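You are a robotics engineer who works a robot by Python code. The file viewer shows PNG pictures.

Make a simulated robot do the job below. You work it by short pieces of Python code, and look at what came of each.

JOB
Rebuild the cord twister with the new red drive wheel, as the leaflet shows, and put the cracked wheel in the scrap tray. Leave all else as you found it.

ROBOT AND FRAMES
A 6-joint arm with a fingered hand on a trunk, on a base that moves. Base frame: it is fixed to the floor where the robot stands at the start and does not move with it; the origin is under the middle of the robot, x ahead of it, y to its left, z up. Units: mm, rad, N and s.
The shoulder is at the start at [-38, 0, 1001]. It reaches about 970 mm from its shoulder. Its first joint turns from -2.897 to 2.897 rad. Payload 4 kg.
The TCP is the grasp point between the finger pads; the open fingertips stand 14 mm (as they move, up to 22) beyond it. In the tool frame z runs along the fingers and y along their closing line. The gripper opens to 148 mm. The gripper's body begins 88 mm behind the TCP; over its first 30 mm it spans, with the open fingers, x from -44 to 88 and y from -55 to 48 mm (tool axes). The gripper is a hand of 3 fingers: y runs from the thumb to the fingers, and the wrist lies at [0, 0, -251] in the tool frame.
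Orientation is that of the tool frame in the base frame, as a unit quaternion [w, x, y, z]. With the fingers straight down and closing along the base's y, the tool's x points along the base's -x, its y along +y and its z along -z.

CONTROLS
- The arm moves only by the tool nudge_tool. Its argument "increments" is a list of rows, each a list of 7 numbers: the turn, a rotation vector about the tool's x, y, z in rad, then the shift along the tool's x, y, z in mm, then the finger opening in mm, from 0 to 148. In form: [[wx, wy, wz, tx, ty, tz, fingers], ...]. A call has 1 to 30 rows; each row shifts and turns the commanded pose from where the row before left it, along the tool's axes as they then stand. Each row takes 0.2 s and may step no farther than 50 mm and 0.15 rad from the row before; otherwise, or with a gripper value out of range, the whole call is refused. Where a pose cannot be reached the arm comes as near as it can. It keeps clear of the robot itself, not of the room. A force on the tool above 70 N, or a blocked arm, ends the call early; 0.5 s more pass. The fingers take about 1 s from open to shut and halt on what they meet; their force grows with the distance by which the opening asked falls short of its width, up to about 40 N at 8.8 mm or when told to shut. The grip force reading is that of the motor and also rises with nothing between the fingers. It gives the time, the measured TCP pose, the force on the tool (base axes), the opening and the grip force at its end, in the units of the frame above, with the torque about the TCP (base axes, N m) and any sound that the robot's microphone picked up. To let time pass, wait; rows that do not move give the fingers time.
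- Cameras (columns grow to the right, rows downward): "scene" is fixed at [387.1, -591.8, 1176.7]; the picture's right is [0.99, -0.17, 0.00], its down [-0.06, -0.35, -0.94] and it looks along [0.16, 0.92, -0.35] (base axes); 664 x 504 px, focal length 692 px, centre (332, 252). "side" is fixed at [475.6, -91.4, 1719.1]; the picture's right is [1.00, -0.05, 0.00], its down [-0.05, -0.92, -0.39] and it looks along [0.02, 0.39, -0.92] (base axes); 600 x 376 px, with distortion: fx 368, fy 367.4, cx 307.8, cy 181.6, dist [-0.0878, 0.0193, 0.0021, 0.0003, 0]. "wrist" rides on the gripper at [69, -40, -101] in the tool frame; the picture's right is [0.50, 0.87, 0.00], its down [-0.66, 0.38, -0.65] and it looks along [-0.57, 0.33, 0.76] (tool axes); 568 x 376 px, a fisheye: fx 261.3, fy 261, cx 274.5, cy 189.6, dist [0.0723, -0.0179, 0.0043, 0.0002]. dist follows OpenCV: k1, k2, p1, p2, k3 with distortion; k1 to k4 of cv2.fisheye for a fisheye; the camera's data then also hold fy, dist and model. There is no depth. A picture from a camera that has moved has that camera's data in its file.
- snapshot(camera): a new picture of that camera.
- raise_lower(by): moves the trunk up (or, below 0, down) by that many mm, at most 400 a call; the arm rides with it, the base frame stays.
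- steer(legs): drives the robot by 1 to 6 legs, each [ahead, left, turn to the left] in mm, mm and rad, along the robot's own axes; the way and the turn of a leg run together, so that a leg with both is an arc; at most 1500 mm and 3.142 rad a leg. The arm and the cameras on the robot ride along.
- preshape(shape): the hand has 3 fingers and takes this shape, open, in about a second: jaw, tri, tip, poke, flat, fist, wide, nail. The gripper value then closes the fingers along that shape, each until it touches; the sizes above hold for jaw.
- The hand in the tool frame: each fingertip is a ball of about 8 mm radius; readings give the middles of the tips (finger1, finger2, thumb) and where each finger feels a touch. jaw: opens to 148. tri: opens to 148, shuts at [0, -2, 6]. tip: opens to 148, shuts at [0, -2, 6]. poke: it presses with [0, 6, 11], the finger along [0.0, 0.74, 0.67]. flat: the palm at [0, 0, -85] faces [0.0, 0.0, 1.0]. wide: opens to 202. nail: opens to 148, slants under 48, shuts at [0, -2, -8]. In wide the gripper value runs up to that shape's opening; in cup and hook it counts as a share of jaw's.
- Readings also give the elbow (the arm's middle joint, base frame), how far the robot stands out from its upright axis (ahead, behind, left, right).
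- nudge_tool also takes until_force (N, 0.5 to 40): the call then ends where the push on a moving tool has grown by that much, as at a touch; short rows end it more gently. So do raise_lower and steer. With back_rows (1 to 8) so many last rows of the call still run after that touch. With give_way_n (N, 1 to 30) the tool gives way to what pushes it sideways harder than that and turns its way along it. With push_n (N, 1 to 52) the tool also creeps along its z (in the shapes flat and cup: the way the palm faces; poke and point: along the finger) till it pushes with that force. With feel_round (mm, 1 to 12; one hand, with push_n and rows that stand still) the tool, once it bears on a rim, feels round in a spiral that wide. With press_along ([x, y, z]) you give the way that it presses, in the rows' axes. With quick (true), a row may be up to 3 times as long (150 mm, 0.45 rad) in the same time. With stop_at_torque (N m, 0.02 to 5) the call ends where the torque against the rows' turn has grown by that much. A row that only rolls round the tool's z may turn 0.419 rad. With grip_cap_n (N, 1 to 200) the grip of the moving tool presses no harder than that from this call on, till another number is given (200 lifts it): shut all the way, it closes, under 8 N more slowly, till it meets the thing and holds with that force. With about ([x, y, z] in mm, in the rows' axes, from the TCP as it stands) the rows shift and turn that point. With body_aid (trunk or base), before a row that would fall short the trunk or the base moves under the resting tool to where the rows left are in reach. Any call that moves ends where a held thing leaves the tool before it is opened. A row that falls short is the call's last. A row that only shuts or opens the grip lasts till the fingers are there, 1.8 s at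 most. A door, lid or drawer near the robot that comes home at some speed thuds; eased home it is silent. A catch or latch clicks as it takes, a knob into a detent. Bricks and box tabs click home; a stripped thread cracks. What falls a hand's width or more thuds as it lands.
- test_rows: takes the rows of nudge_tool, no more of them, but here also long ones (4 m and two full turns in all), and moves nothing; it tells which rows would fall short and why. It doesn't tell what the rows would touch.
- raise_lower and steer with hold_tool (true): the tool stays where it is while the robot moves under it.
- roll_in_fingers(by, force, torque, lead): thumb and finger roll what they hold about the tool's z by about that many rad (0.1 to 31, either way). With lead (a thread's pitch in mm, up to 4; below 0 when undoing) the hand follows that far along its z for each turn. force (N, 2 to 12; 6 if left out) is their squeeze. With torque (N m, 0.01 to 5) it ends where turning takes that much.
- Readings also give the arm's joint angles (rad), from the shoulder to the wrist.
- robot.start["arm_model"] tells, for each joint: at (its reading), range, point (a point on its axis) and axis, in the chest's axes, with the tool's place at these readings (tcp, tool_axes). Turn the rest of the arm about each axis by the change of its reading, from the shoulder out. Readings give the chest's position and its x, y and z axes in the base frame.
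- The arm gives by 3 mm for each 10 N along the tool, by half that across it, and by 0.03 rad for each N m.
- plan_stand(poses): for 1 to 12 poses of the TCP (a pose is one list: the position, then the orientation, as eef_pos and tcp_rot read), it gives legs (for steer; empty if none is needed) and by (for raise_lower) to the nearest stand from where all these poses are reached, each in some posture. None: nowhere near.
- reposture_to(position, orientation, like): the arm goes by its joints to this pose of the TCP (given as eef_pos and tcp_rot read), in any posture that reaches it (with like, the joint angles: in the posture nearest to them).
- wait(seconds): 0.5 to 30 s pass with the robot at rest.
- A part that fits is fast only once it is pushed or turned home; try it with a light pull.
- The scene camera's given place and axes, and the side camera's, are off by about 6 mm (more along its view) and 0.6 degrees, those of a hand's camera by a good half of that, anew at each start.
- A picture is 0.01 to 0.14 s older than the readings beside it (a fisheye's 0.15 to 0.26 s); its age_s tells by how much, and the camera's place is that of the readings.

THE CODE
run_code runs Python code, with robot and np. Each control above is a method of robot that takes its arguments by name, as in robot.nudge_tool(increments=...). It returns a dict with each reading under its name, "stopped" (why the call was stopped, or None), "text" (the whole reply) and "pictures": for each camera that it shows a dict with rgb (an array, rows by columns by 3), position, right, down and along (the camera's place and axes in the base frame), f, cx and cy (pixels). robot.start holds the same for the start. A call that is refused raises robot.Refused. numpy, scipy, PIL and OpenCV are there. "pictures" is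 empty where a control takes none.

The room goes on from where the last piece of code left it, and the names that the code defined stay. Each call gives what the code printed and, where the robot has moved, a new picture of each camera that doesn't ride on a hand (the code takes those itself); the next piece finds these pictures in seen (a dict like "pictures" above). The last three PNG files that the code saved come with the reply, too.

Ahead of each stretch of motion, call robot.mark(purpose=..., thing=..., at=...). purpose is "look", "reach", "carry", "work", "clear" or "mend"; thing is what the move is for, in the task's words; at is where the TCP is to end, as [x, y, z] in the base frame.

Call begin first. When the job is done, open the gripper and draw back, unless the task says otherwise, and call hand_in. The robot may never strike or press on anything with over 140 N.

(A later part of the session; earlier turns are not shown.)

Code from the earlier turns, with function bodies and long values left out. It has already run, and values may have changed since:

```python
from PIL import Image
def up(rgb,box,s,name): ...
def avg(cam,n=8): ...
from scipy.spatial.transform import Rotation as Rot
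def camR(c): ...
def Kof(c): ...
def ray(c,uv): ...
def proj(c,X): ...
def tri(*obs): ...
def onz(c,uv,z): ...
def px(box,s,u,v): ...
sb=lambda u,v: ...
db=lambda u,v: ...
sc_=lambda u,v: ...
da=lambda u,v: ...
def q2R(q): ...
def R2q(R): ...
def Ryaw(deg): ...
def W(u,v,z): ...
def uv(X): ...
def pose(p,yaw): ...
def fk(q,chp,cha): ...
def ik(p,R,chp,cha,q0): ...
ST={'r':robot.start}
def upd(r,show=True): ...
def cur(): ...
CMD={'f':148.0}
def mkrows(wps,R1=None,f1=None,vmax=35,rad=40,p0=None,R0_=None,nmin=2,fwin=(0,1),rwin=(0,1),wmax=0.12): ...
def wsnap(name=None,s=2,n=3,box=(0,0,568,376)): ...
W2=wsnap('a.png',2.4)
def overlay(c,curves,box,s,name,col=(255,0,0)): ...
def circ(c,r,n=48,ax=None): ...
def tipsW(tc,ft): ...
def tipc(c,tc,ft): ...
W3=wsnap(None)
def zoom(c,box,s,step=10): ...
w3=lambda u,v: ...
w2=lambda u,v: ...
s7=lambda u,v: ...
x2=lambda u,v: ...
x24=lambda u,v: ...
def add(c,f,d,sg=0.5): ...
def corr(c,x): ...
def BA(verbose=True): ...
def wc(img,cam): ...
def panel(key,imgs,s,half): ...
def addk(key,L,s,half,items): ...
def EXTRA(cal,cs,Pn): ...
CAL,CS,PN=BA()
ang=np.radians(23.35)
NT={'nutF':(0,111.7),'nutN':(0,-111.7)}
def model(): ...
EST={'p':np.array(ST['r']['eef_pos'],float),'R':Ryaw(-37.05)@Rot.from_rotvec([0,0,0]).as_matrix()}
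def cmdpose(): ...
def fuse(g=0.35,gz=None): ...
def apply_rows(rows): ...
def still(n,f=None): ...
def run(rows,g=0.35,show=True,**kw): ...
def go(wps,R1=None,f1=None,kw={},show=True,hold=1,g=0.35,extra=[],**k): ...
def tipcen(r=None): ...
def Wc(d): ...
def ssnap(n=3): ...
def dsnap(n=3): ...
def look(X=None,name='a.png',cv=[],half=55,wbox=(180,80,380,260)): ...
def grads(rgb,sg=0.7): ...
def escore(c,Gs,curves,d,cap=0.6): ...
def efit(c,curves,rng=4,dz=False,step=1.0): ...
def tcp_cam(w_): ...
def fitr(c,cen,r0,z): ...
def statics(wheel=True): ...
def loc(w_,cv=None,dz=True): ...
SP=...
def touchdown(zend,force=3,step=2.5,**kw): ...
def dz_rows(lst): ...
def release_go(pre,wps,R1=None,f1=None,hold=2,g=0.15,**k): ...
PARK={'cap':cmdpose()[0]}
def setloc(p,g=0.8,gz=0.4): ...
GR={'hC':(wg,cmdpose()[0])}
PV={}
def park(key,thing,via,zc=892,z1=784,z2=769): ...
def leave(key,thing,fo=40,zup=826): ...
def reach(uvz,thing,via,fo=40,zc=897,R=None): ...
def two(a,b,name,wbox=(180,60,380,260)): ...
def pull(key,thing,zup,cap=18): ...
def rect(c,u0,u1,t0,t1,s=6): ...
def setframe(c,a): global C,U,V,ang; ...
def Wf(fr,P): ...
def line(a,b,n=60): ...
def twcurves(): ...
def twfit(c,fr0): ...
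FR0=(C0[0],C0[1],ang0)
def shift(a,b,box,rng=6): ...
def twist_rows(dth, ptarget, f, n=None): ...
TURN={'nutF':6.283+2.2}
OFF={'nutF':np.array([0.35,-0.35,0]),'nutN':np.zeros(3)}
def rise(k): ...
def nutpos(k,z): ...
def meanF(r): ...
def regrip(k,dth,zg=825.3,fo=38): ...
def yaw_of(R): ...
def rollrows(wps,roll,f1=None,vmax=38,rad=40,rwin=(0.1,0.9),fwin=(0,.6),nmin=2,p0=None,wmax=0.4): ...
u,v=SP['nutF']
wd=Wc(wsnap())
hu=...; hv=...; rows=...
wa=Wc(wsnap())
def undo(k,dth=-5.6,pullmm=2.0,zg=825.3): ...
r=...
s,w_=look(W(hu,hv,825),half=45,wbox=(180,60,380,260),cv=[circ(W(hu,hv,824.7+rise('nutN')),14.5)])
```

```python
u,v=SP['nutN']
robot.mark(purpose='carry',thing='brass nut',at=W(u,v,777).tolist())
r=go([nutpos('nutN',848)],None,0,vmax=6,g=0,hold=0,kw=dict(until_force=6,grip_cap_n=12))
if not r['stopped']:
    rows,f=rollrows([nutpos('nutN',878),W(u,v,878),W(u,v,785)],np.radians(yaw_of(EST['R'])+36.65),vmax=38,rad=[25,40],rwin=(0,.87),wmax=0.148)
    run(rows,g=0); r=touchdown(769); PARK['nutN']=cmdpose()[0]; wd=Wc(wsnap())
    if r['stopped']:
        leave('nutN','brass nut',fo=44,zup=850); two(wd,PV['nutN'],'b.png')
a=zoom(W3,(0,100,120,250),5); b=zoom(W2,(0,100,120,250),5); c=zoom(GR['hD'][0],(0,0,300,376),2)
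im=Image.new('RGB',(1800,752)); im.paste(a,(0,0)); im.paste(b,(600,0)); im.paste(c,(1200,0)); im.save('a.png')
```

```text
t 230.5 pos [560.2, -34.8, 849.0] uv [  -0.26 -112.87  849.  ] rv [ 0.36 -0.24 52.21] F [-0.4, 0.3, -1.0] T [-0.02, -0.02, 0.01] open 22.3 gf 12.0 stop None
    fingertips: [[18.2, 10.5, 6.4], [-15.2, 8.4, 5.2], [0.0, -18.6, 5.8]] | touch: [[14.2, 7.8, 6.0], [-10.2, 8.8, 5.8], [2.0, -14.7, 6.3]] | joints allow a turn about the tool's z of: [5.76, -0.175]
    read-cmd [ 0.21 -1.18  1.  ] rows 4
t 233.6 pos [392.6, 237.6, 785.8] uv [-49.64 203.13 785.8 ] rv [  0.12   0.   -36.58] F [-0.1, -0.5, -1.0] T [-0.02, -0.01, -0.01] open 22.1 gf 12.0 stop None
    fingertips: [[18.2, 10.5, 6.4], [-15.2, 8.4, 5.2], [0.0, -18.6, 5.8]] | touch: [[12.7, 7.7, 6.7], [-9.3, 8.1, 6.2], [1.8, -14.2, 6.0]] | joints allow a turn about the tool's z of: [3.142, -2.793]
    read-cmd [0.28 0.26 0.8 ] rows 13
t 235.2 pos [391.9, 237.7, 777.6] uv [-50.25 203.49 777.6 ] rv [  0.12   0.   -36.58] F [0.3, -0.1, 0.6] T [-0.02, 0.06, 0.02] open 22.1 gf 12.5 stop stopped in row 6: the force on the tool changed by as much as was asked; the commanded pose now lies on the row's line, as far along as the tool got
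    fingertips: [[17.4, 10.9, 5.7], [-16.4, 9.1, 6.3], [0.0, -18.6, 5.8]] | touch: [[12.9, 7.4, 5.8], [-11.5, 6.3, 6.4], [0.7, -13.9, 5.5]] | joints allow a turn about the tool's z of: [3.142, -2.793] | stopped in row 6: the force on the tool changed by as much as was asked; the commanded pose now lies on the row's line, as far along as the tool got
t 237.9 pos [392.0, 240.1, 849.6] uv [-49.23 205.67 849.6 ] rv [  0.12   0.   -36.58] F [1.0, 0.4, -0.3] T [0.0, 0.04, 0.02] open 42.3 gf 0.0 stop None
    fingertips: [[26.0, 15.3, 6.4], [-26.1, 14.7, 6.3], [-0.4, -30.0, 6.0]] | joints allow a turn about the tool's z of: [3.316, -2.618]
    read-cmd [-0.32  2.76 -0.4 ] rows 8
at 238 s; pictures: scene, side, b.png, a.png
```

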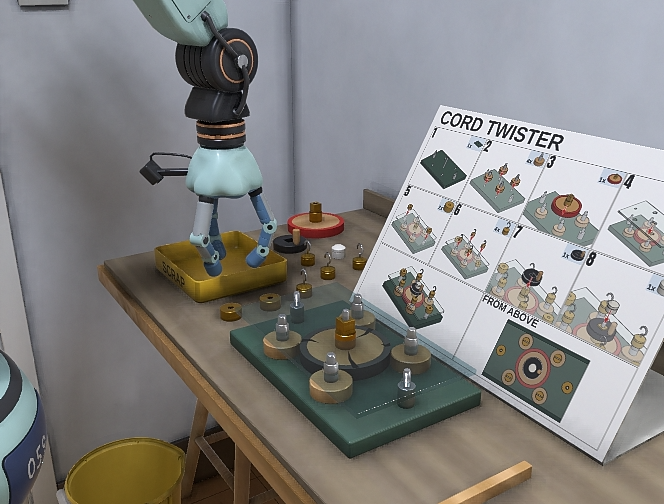

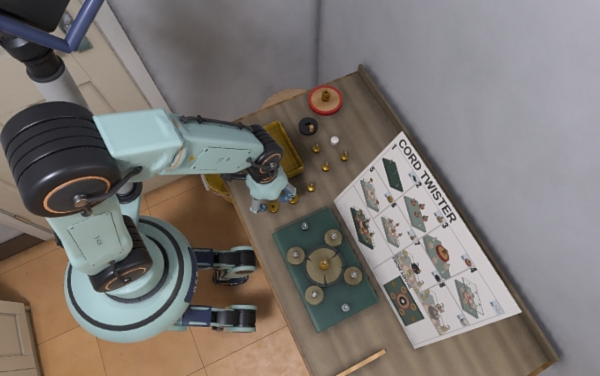

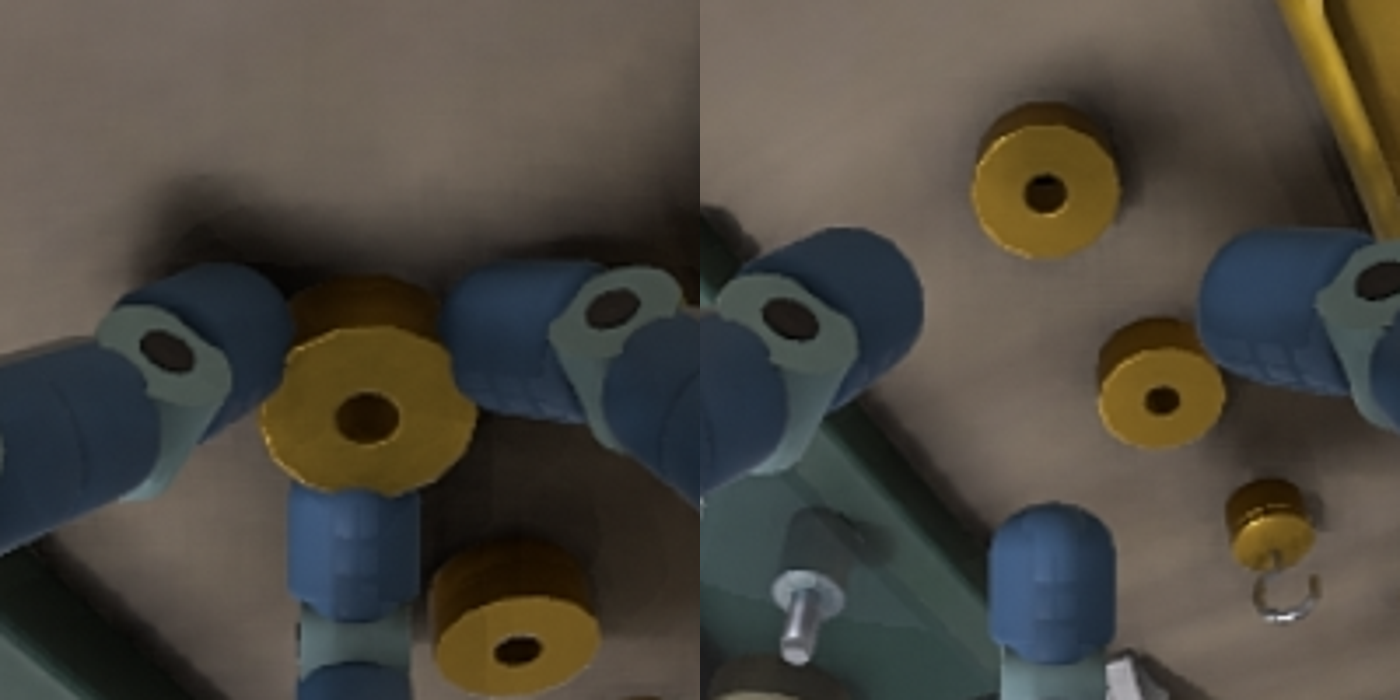

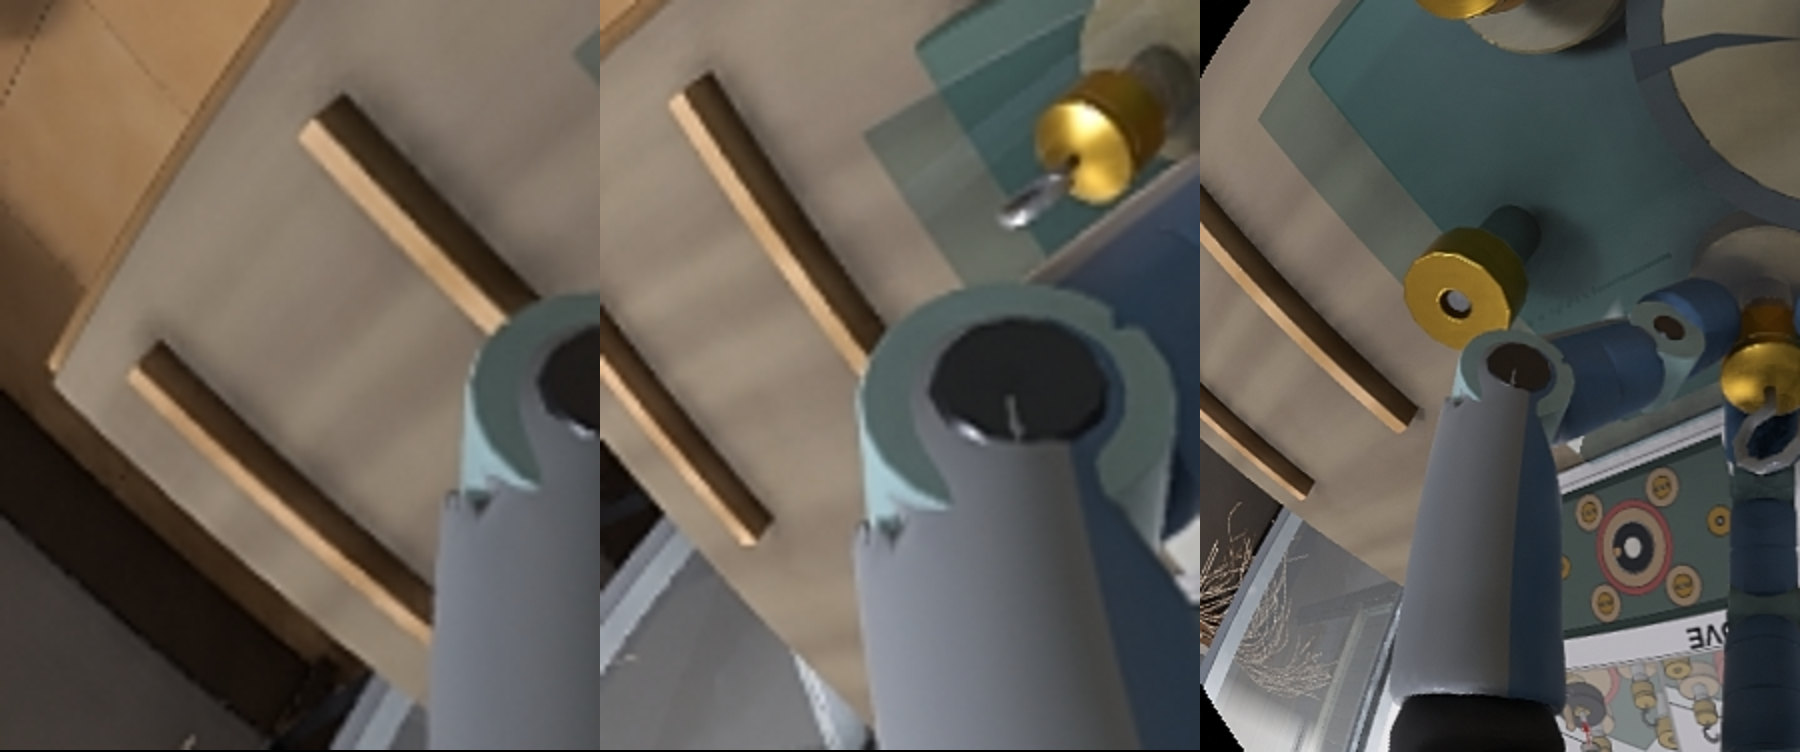

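```python
sN=ssnap(6); dN=dsnap(6)
print('twister',twfit(sN,FR0)[0]-twfit(CS['S'],FR0)[0],twfit(dN,FR0)[0]-twfit(CS['D'],FR0)[0])
b5=lambda u,v:px((400,420),5,u,v); d8=lambda u,v:px((300,320),8,u,v)
for a_,b_ in (((625,205),(676,232)),((660,229),(690,262))):
    X,e=tri((CS['S'],b5(*a_)),(CS['D'],d8(*b_))); print('bat1 back top',uv(X),e)
X,e=tri((CS['S'],b5(660,229)),(CS['D'],d8(690,262))); 
o,d=ray(CS['S'],b5(656,287)); t=(X[1]-o[1])/d[1]; print('bottom',uv(o+d*t))
z5=lambda u,v:px((0,100),5,u,v)
for nm,c,p_ in (('b1 front',CS['W3'],z5(308,129)),('b1 front',CS['W2'],z5(677-600,97)),('b2 front',CS['W3'],z5(134,372)),('b2 back',CS['W2'],z5(748-600,543)),('b1 back',GR['hD'][0],x2(1404-1200,428)),('b2 back',GR['hD'][0],x2(1303-1200,497))):
    print(nm,uv(onz(c,p_,778)),uv(onz(c,p_,782)))
print('b1 front bottom',uv(onz(CS['W3'],z5(343,95),764)),'b2 front bottom',uv(onz(CS['W3'],z5(160,340),764)),'table corner',uv(onz(CS['W3'],z5(55,378),764)))
def plate(fr=None,du=0,dv=0,z=810.7,a=74.3,b=133):
    return [np.array([W(du+x,dv+y,z) for x,y in np.linspace(p,q,50)]) for p,q in (((-a,-b),(a,-b)),((a,-b),(a,b)),((a,b),(-a,b)),((-a,b),(-a,-b)))]
overlay(sN,plate()+[circ(W(0,-111.7,808),8),circ(W(0,-111.7,822),3.5),circ(W(0,111.7,822),3.5)],(220,270,490,465),5.5,'a.png')
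overlay(PV['nutN'],plate(),(0,60,330,376),4,'b.png')
```

```text
twister [ 0.42  0.73 -0.57] [ 0.75  1.4  -0.77]
bat1 back top [  41.4  -235.66  777.14] [0.5, 0.5]
bat1 back top [  40.82 -244.57  778.  ] [0.6, 0.6]
bottom [  40.84 -244.57  765.17]
b1 front [-106.94 -240.78  778.  ] [-106.34 -236.21  782.  ]
b1 front [-107.57 -238.55  778.  ] [-107.56 -232.79  782.  ]
b2 front [-105.36 -379.74  778.  ] [-104.78 -372.84  782.  ]
b2 back [  41.14 -382.55  778.  ] [  38.89 -374.59  782.  ]
b1 back [  40.12 -236.62  778.  ] [  38.5  -230.72  782.  ]
b2 back [  41.35 -377.12  778.  ] [  39.71 -367.42  782.  ]
b1 front bottom [-107.68 -238.51  764.  ] b2 front bottom [-106.33 -378.2   764.  ] table corner [-129.8  -445.62  764.  ]
at 238 s; pictures: a.png, b.png
```

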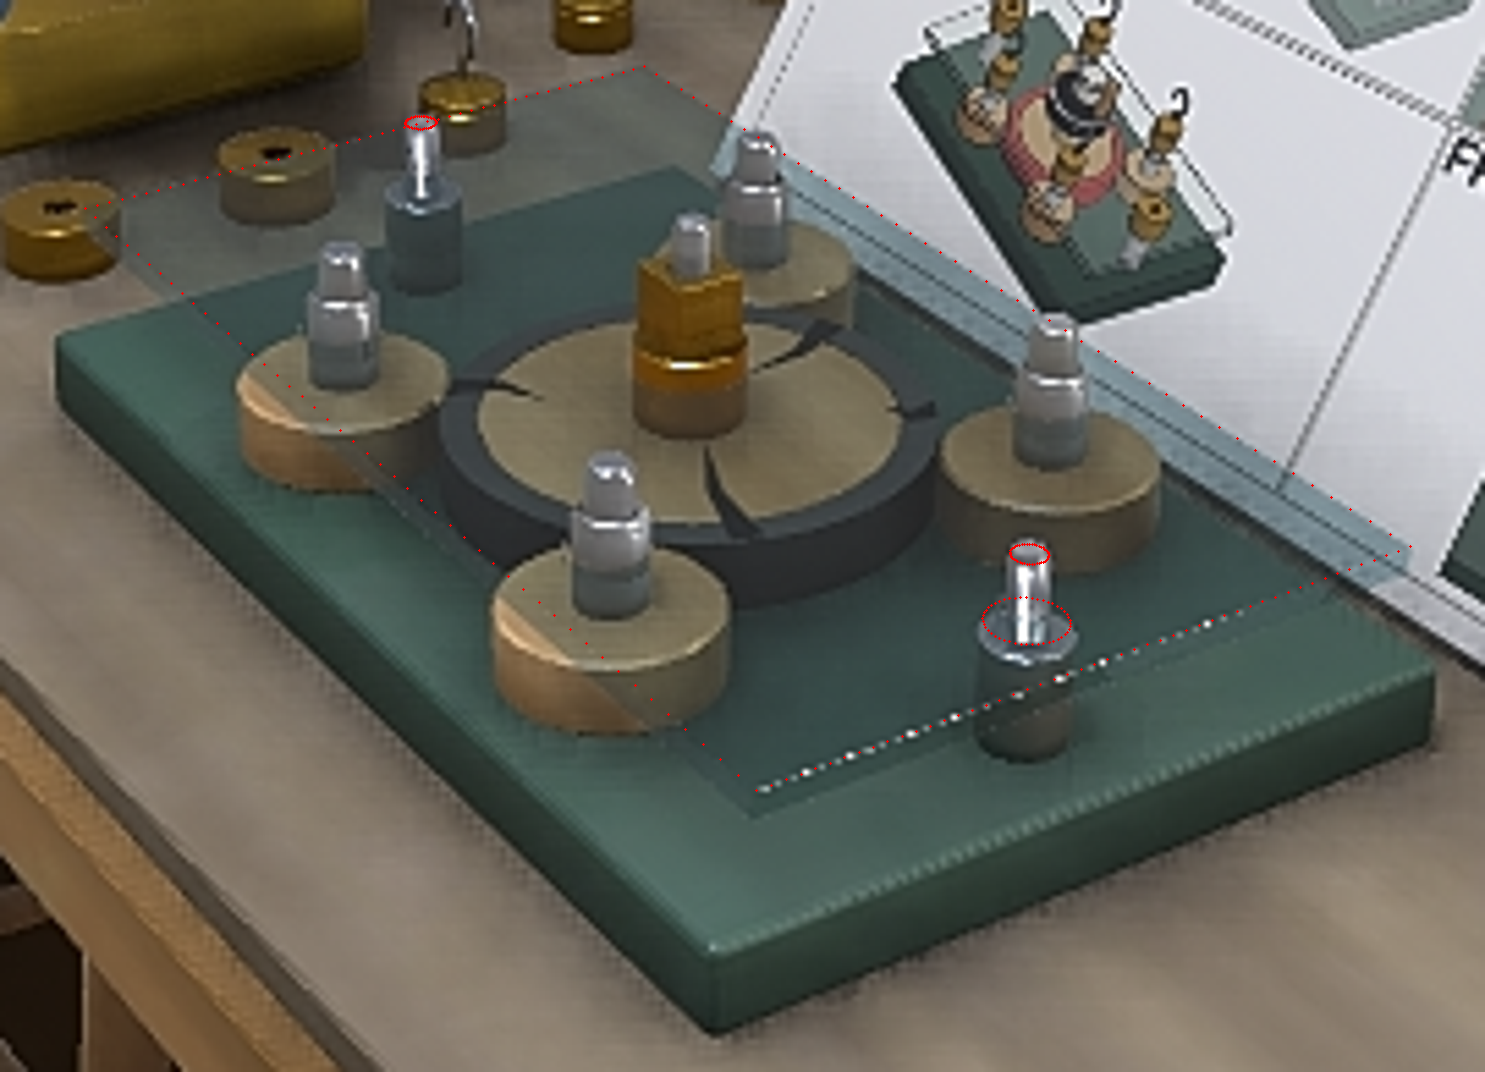

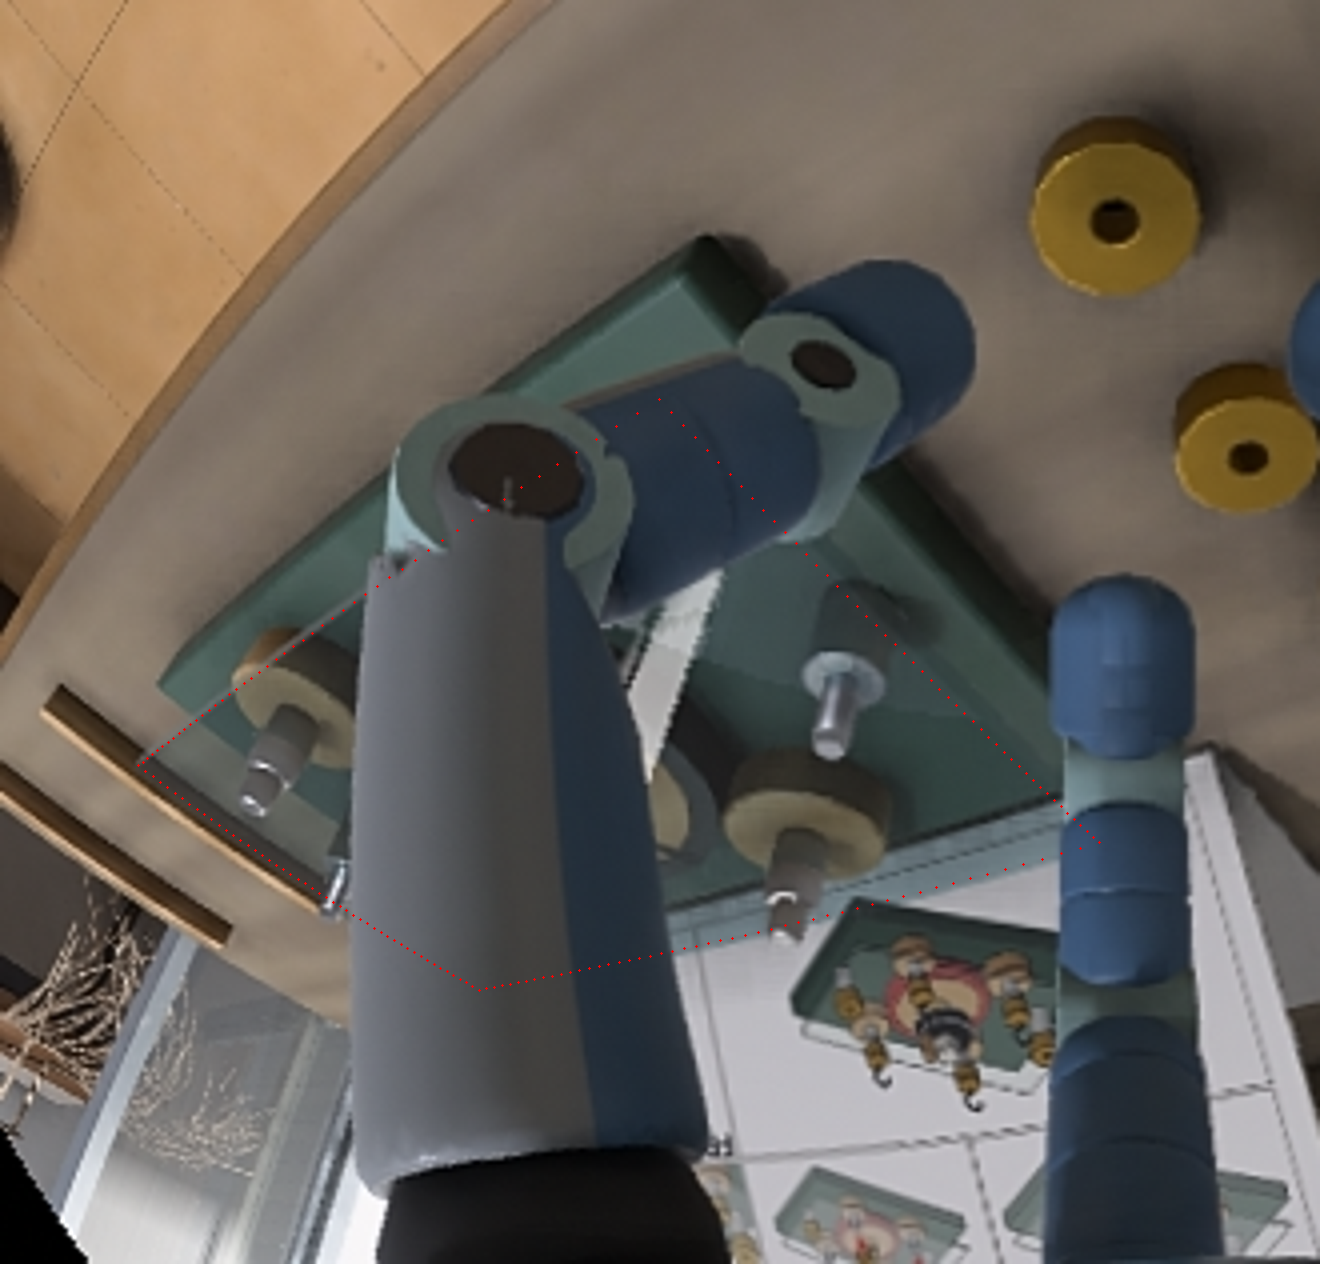

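```python
RY=Ryaw(np.degrees(ang)-60)
robot.mark(purpose='reach',thing='clear plate',at=W(0,46,795).tolist())
upd(robot.preshape(shape='wide')); CMD['f']=202.
go([W(-20,110,858),W(0,46,850),W(0,46,835)],RY,194,vmax=30,rad=[40,12],g=0,hold=2)
s=ssnap(); w_=Wc(wsnap()); p=loc(w_)
overlay(s,plate(),(200,170,500,440),4.5,'a.png'); overlay(w_,plate(),(0,0,568,376),2.4,'b.png')
```

```text
t 238.8 pos [391.9, 240.1, 849.6] uv [-49.32 205.7  849.6 ] rv [  0.12   0.12 -36.47] F [-0.1, 1.4, -0.6] T [0.04, 0.0, -0.01] open 170.5 gf 0.0 stop None
    fingertips: [[93.6, 54.3, -9.9], [-92.8, 53.9, -10.8], [-0.1, -103.3, -9.2]]
t 241.2 pos [497.6, 111.6, 834.4] uv [ -1.46  46.35 834.4 ] rv [  0.12   0.23 -37.34] F [0.6, -0.9, -0.3] T [0.0, -0.01, 0.03] open 193.9 gf 0.0 stop None
    mean force: [-0.01, 0.36, 0.39] | fingertips: [[91.9, 52.6, -9.3], [-90.9, 51.9, -8.3], [-0.3, -105.1, -11.0]] | joints allow a turn about the tool's z of: [3.84, -2.094]
    read-cmd [-1.48 -0.24 -0.6 ] rows 10
   loc [  0.25  45.57 834.29] score 0.83 read [ -1.46  46.35 834.4 ] cam [ -0.04  46.19 834.83] cmd [ -0.  46. 835.]
at 241 s; pictures: scene, side, a.png, b.png
```

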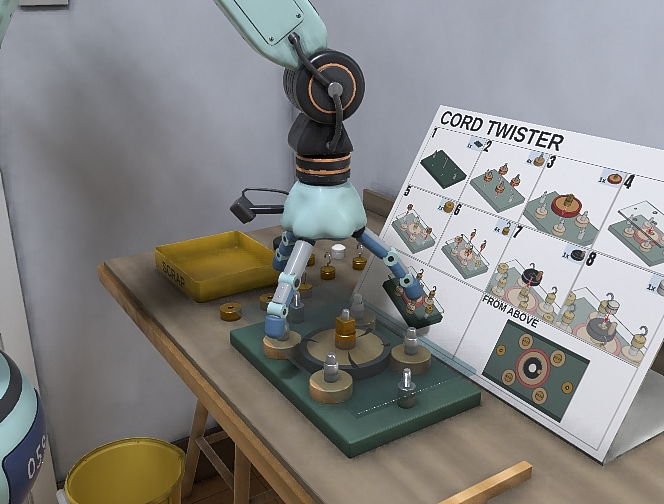

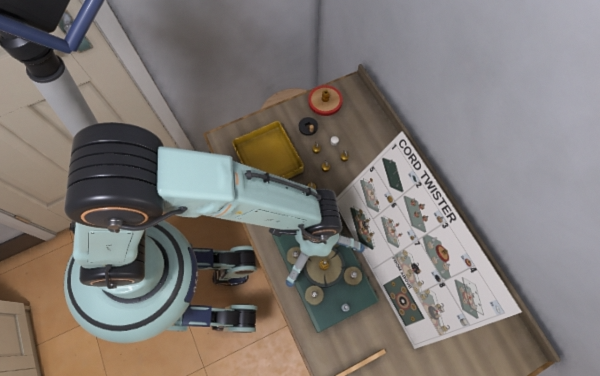

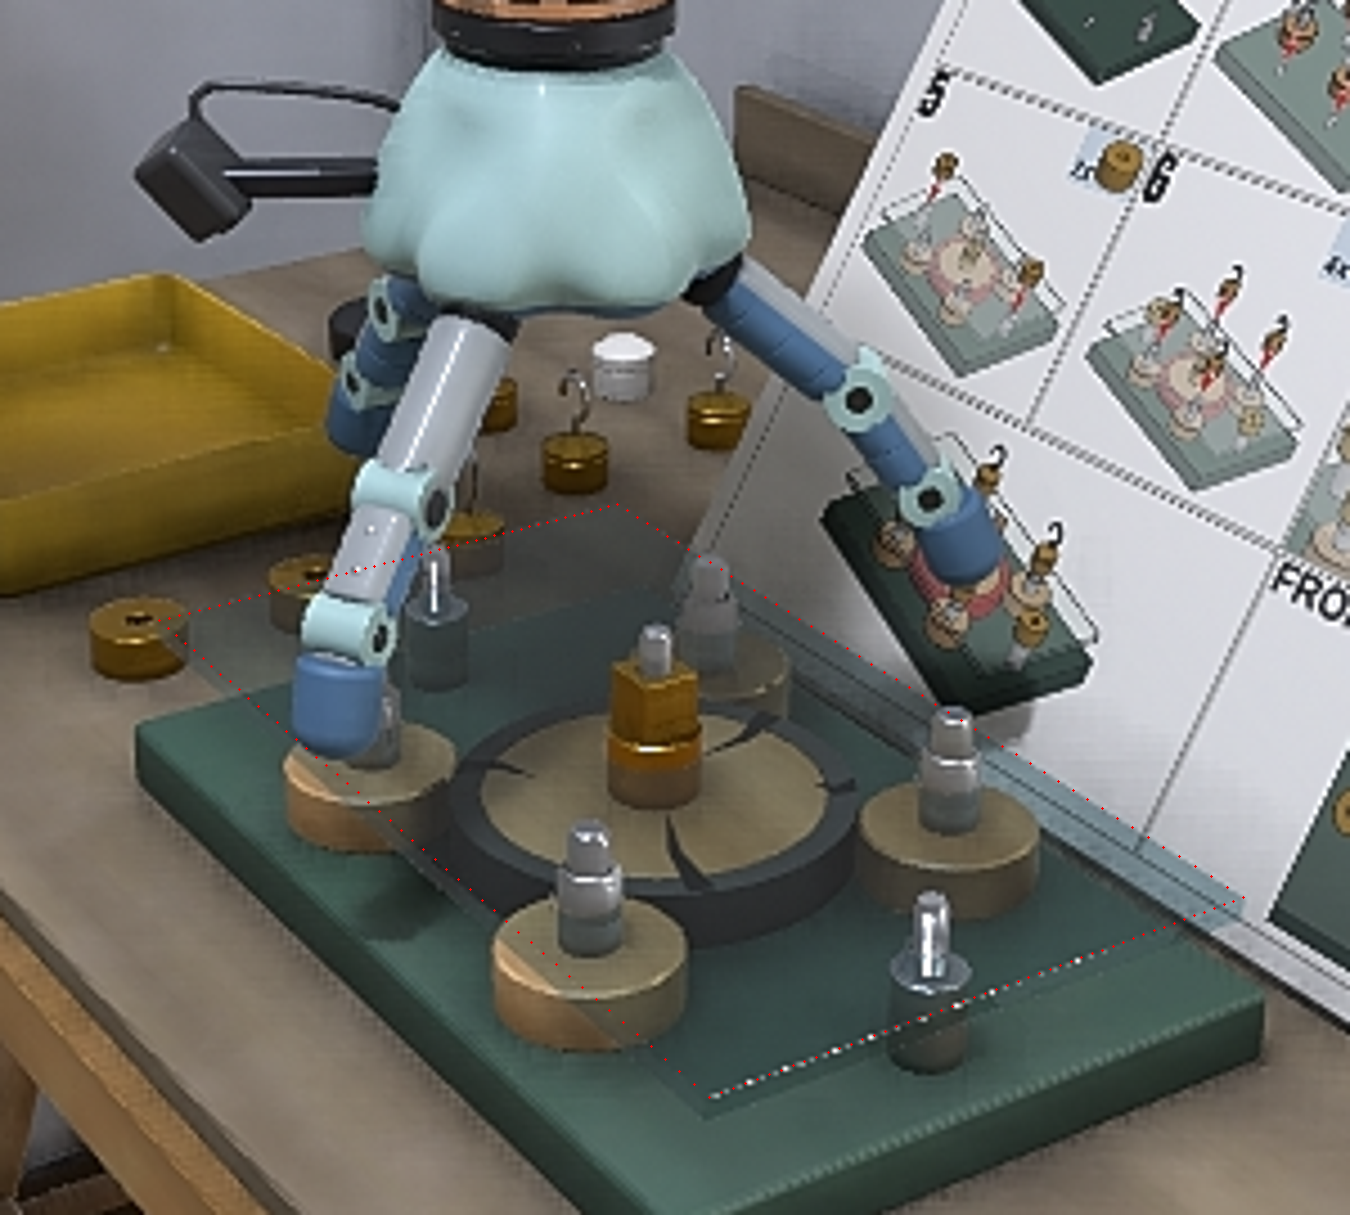

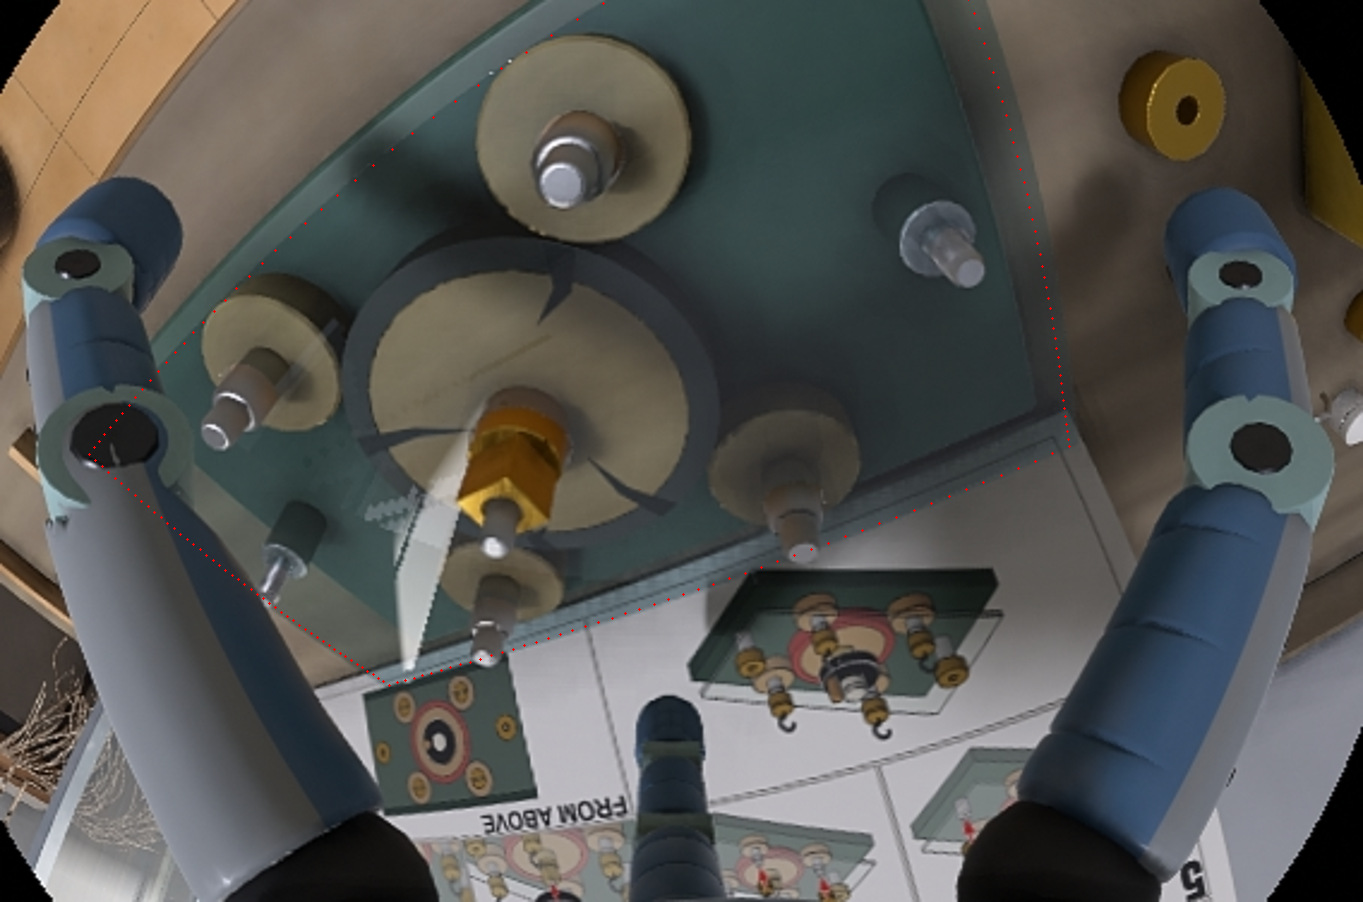

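```python
setloc(p,0.7,0.7)
r=go([W(0,46,802.5)],RY,190,vmax=9,g=0,hold=1,kw=dict(until_force=6))
if not r['stopped']:
    r=run(still(1,184)+still(1,178)+still(1,172)+still(3,150),g=0,grip_cap_n=14); print(tipcen())
s=ssnap(); w_=Wc(wsnap()); p=loc(w_); WPL0=w_; SPL0=s
overlay(s,plate(),(200,200,500,440),4.5,'a.png'); overlay(w_,plate(),(0,0,568,376),2.4,'b.png')
```

```text
t 243.1 pos [500.2, 111.4, 802.9] uv [  0.87  45.16 802.9 ] rv [  0.12   0.12 -37.34] F [-0.2, -0.2, -0.7] T [-0.01, -0.01, -0.01] open 190.6 gf 0.0 stop None
    fingertips: [[89.7, 52.4, -8.0], [-89.9, 51.9, -8.1], [-0.3, -102.9, -8.7]] | joints allow a turn about the tool's z of: [3.84, -2.094]
    read-cmd [ 1.12 -0.44  0.4 ] rows 7
t 245.1 pos [499.0, 113.1, 803.5] uv [  0.42  47.19 803.5 ] rv [  0.12   0.35 -37.34] F [-1.8, 5.8, 5.0] T [0.1, 0.1, 0.0] open 176.4 gf 14.5 stop None
    mean force: [-0.69, 2.85, 2.18] | fingertips: [[80.0, 46.2, -1.0], [-80.6, 47.3, -1.6], [0.0, -92.7, -1.8]] | touch: [[74.9, 43.3, -5.5], [-77.1, 42.3, -7.3], [-3.7, -88.1, -5.8]] | joints allow a turn about the tool's z of: [3.84, -2.094]
    read-cmd [-0.08  1.26  1.  ] rows 6
(array([-0.62,  0.14, 92.85]), array([  0.85,  46.72, 804.96]))
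   loc [  0.97  46.93 803.63] score 0.74 read [  0.42  47.19 803.5 ] cam [  0.48  47.07 803.1 ] cmd [  0.   46.  802.5]
at 245 s; pictures: scene, side, a.png, b.png
```

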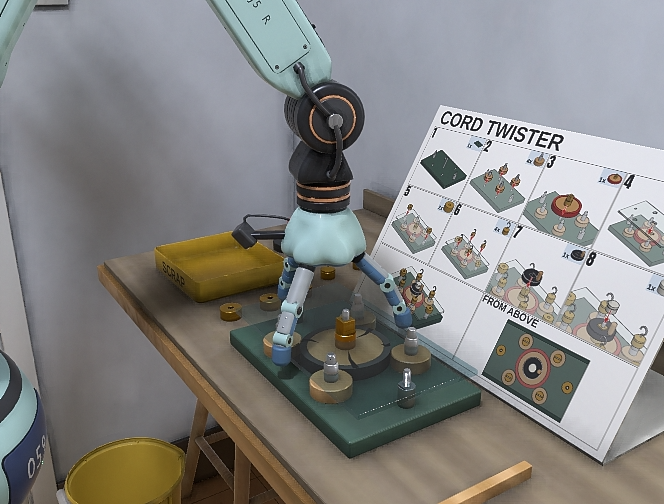

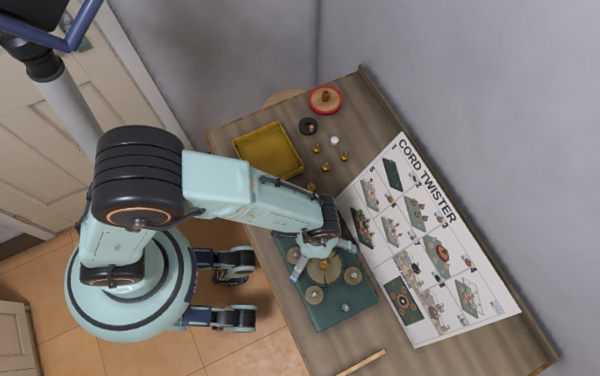

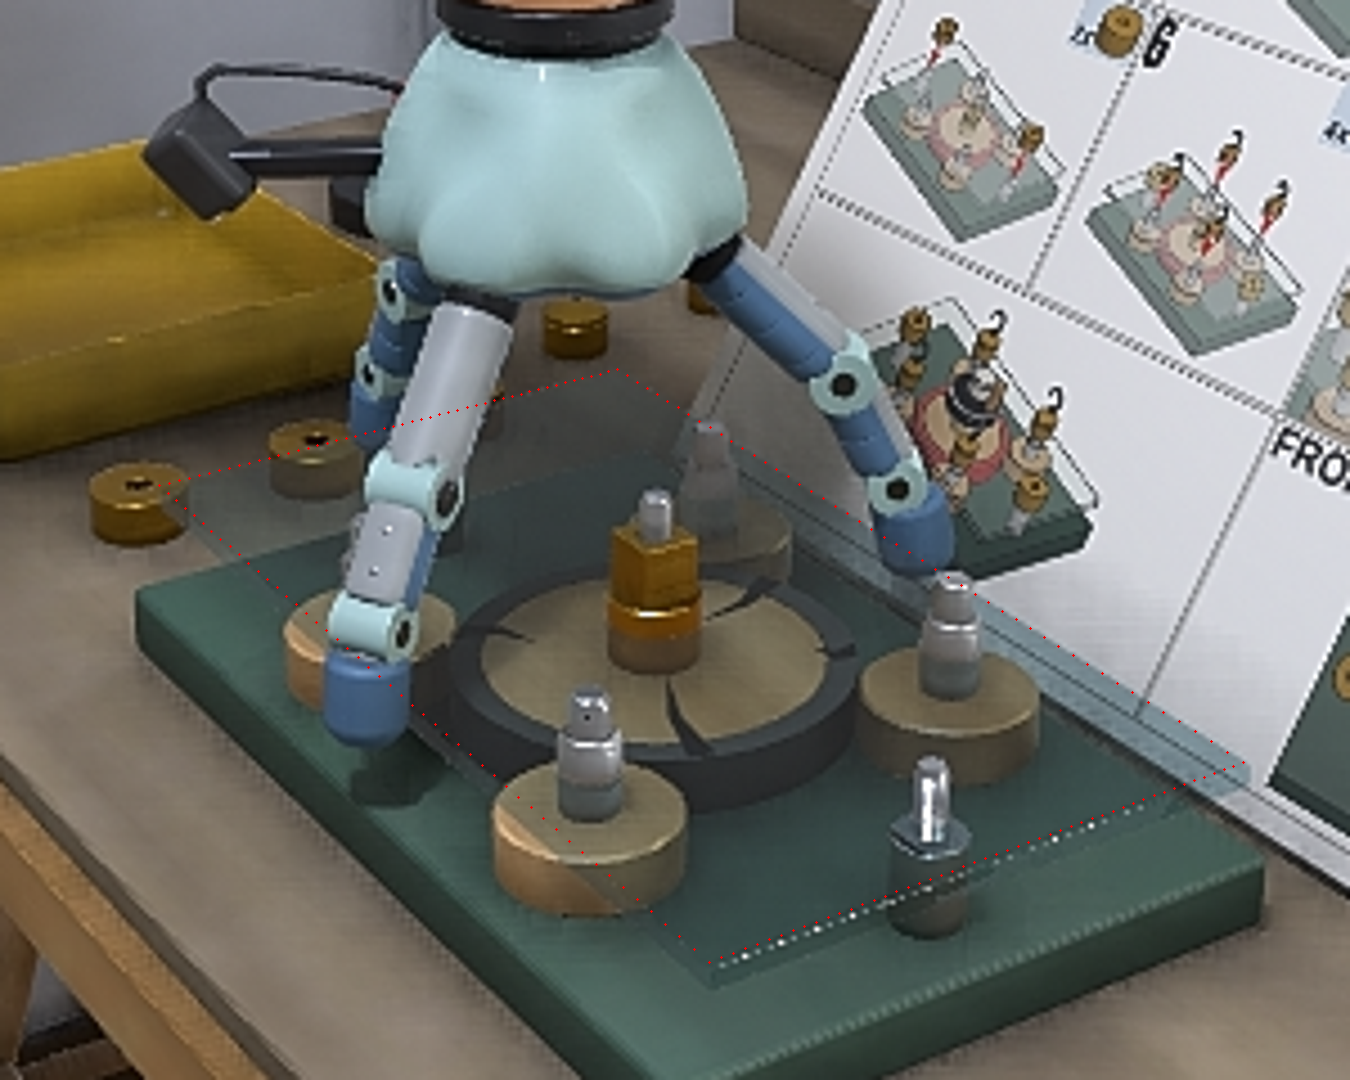

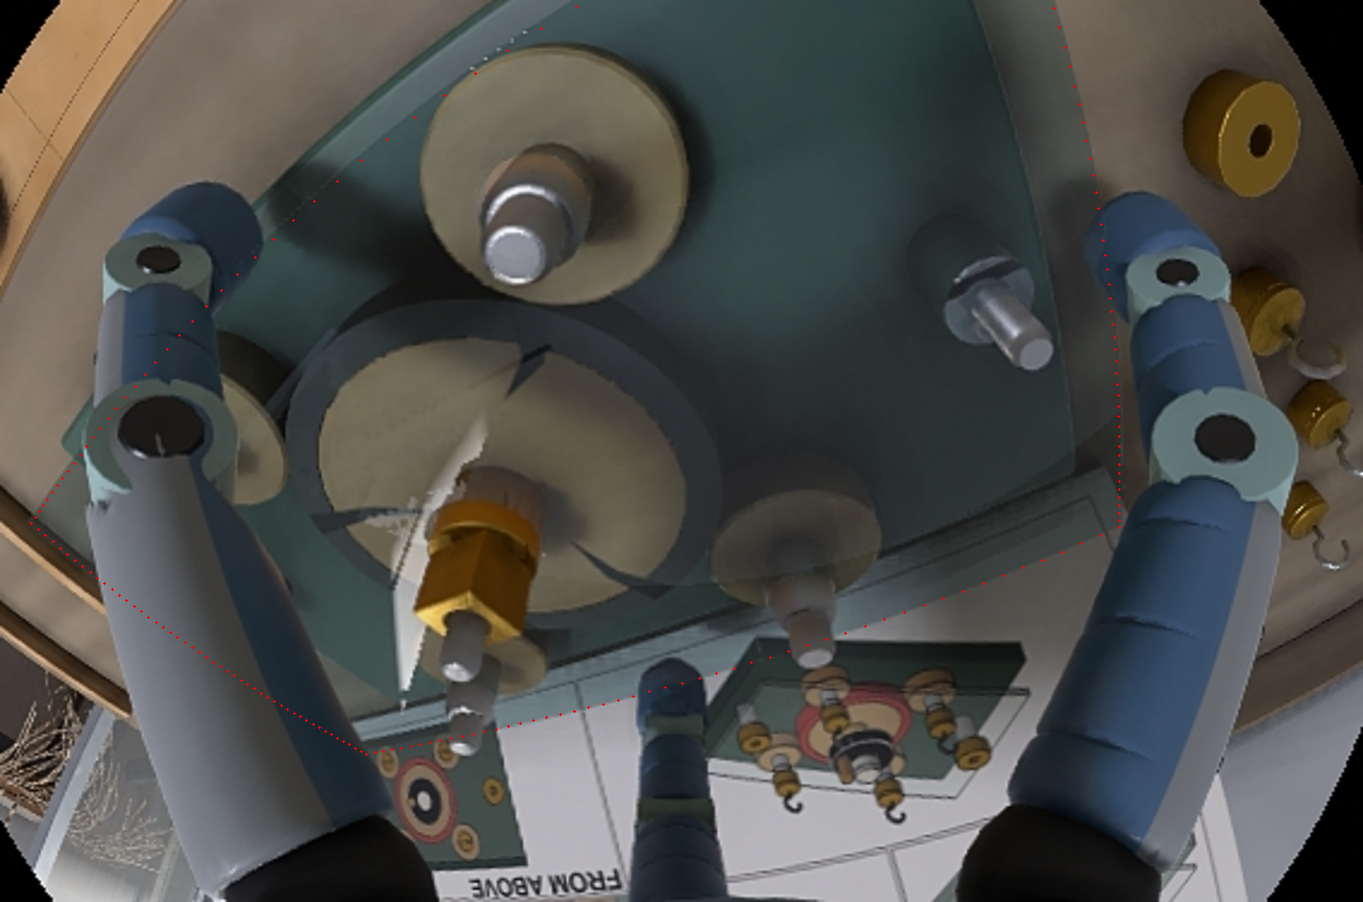

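```python
robot.mark(purpose='carry',thing='clear plate',at=W(-33,-263,775).tolist())
r=go([W(0,47.4,804.2),W(0,47.4,811)],None,150,vmax=2.5,rad=1,g=0,hold=2,kw=dict(until_force=14))
s=ssnap(); w_=Wc(wsnap()); p=loc(w_)
overlay(s,plate(z=810.7+811-804),(200,200,500,440),4.5,'a.png'); overlay(w_,plate(z=817.7),(0,0,568,376),2.4,'b.png')
```

```text
t 246.9 pos [497.1, 114.2, 811.0] uv [ -0.91  48.94 811.  ] rv [  0.35   0.47 -37.2 ] F [-1.1, 2.7, -4.8] T [0.16, 0.07, 0.03] open 174.8 gf 13.8 stop None
    mean force: [-1.27, 3.94, -3.88] | fingertips: [[79.9, 45.1, -0.1], [-80.2, 47.1, -1.1], [0.0, -92.7, -1.8]] | touch: [[74.5, 42.1, -3.8], [-76.7, 41.9, -3.9], [-2.8, -88.3, -2.8]] | joints allow a turn about the tool's z of: [3.84, -2.094]
    read-cmd [-1.44  1.07  0.  ] rows 8
   loc [  0.34  48.45 809.17] score 0.77 read [ -0.91  48.94 811.  ] cam [  0.29  48.88 808.81] cmd [  0.   47.4 811. ]
at 247 s; pictures: scene, side, a.png, b.png
```

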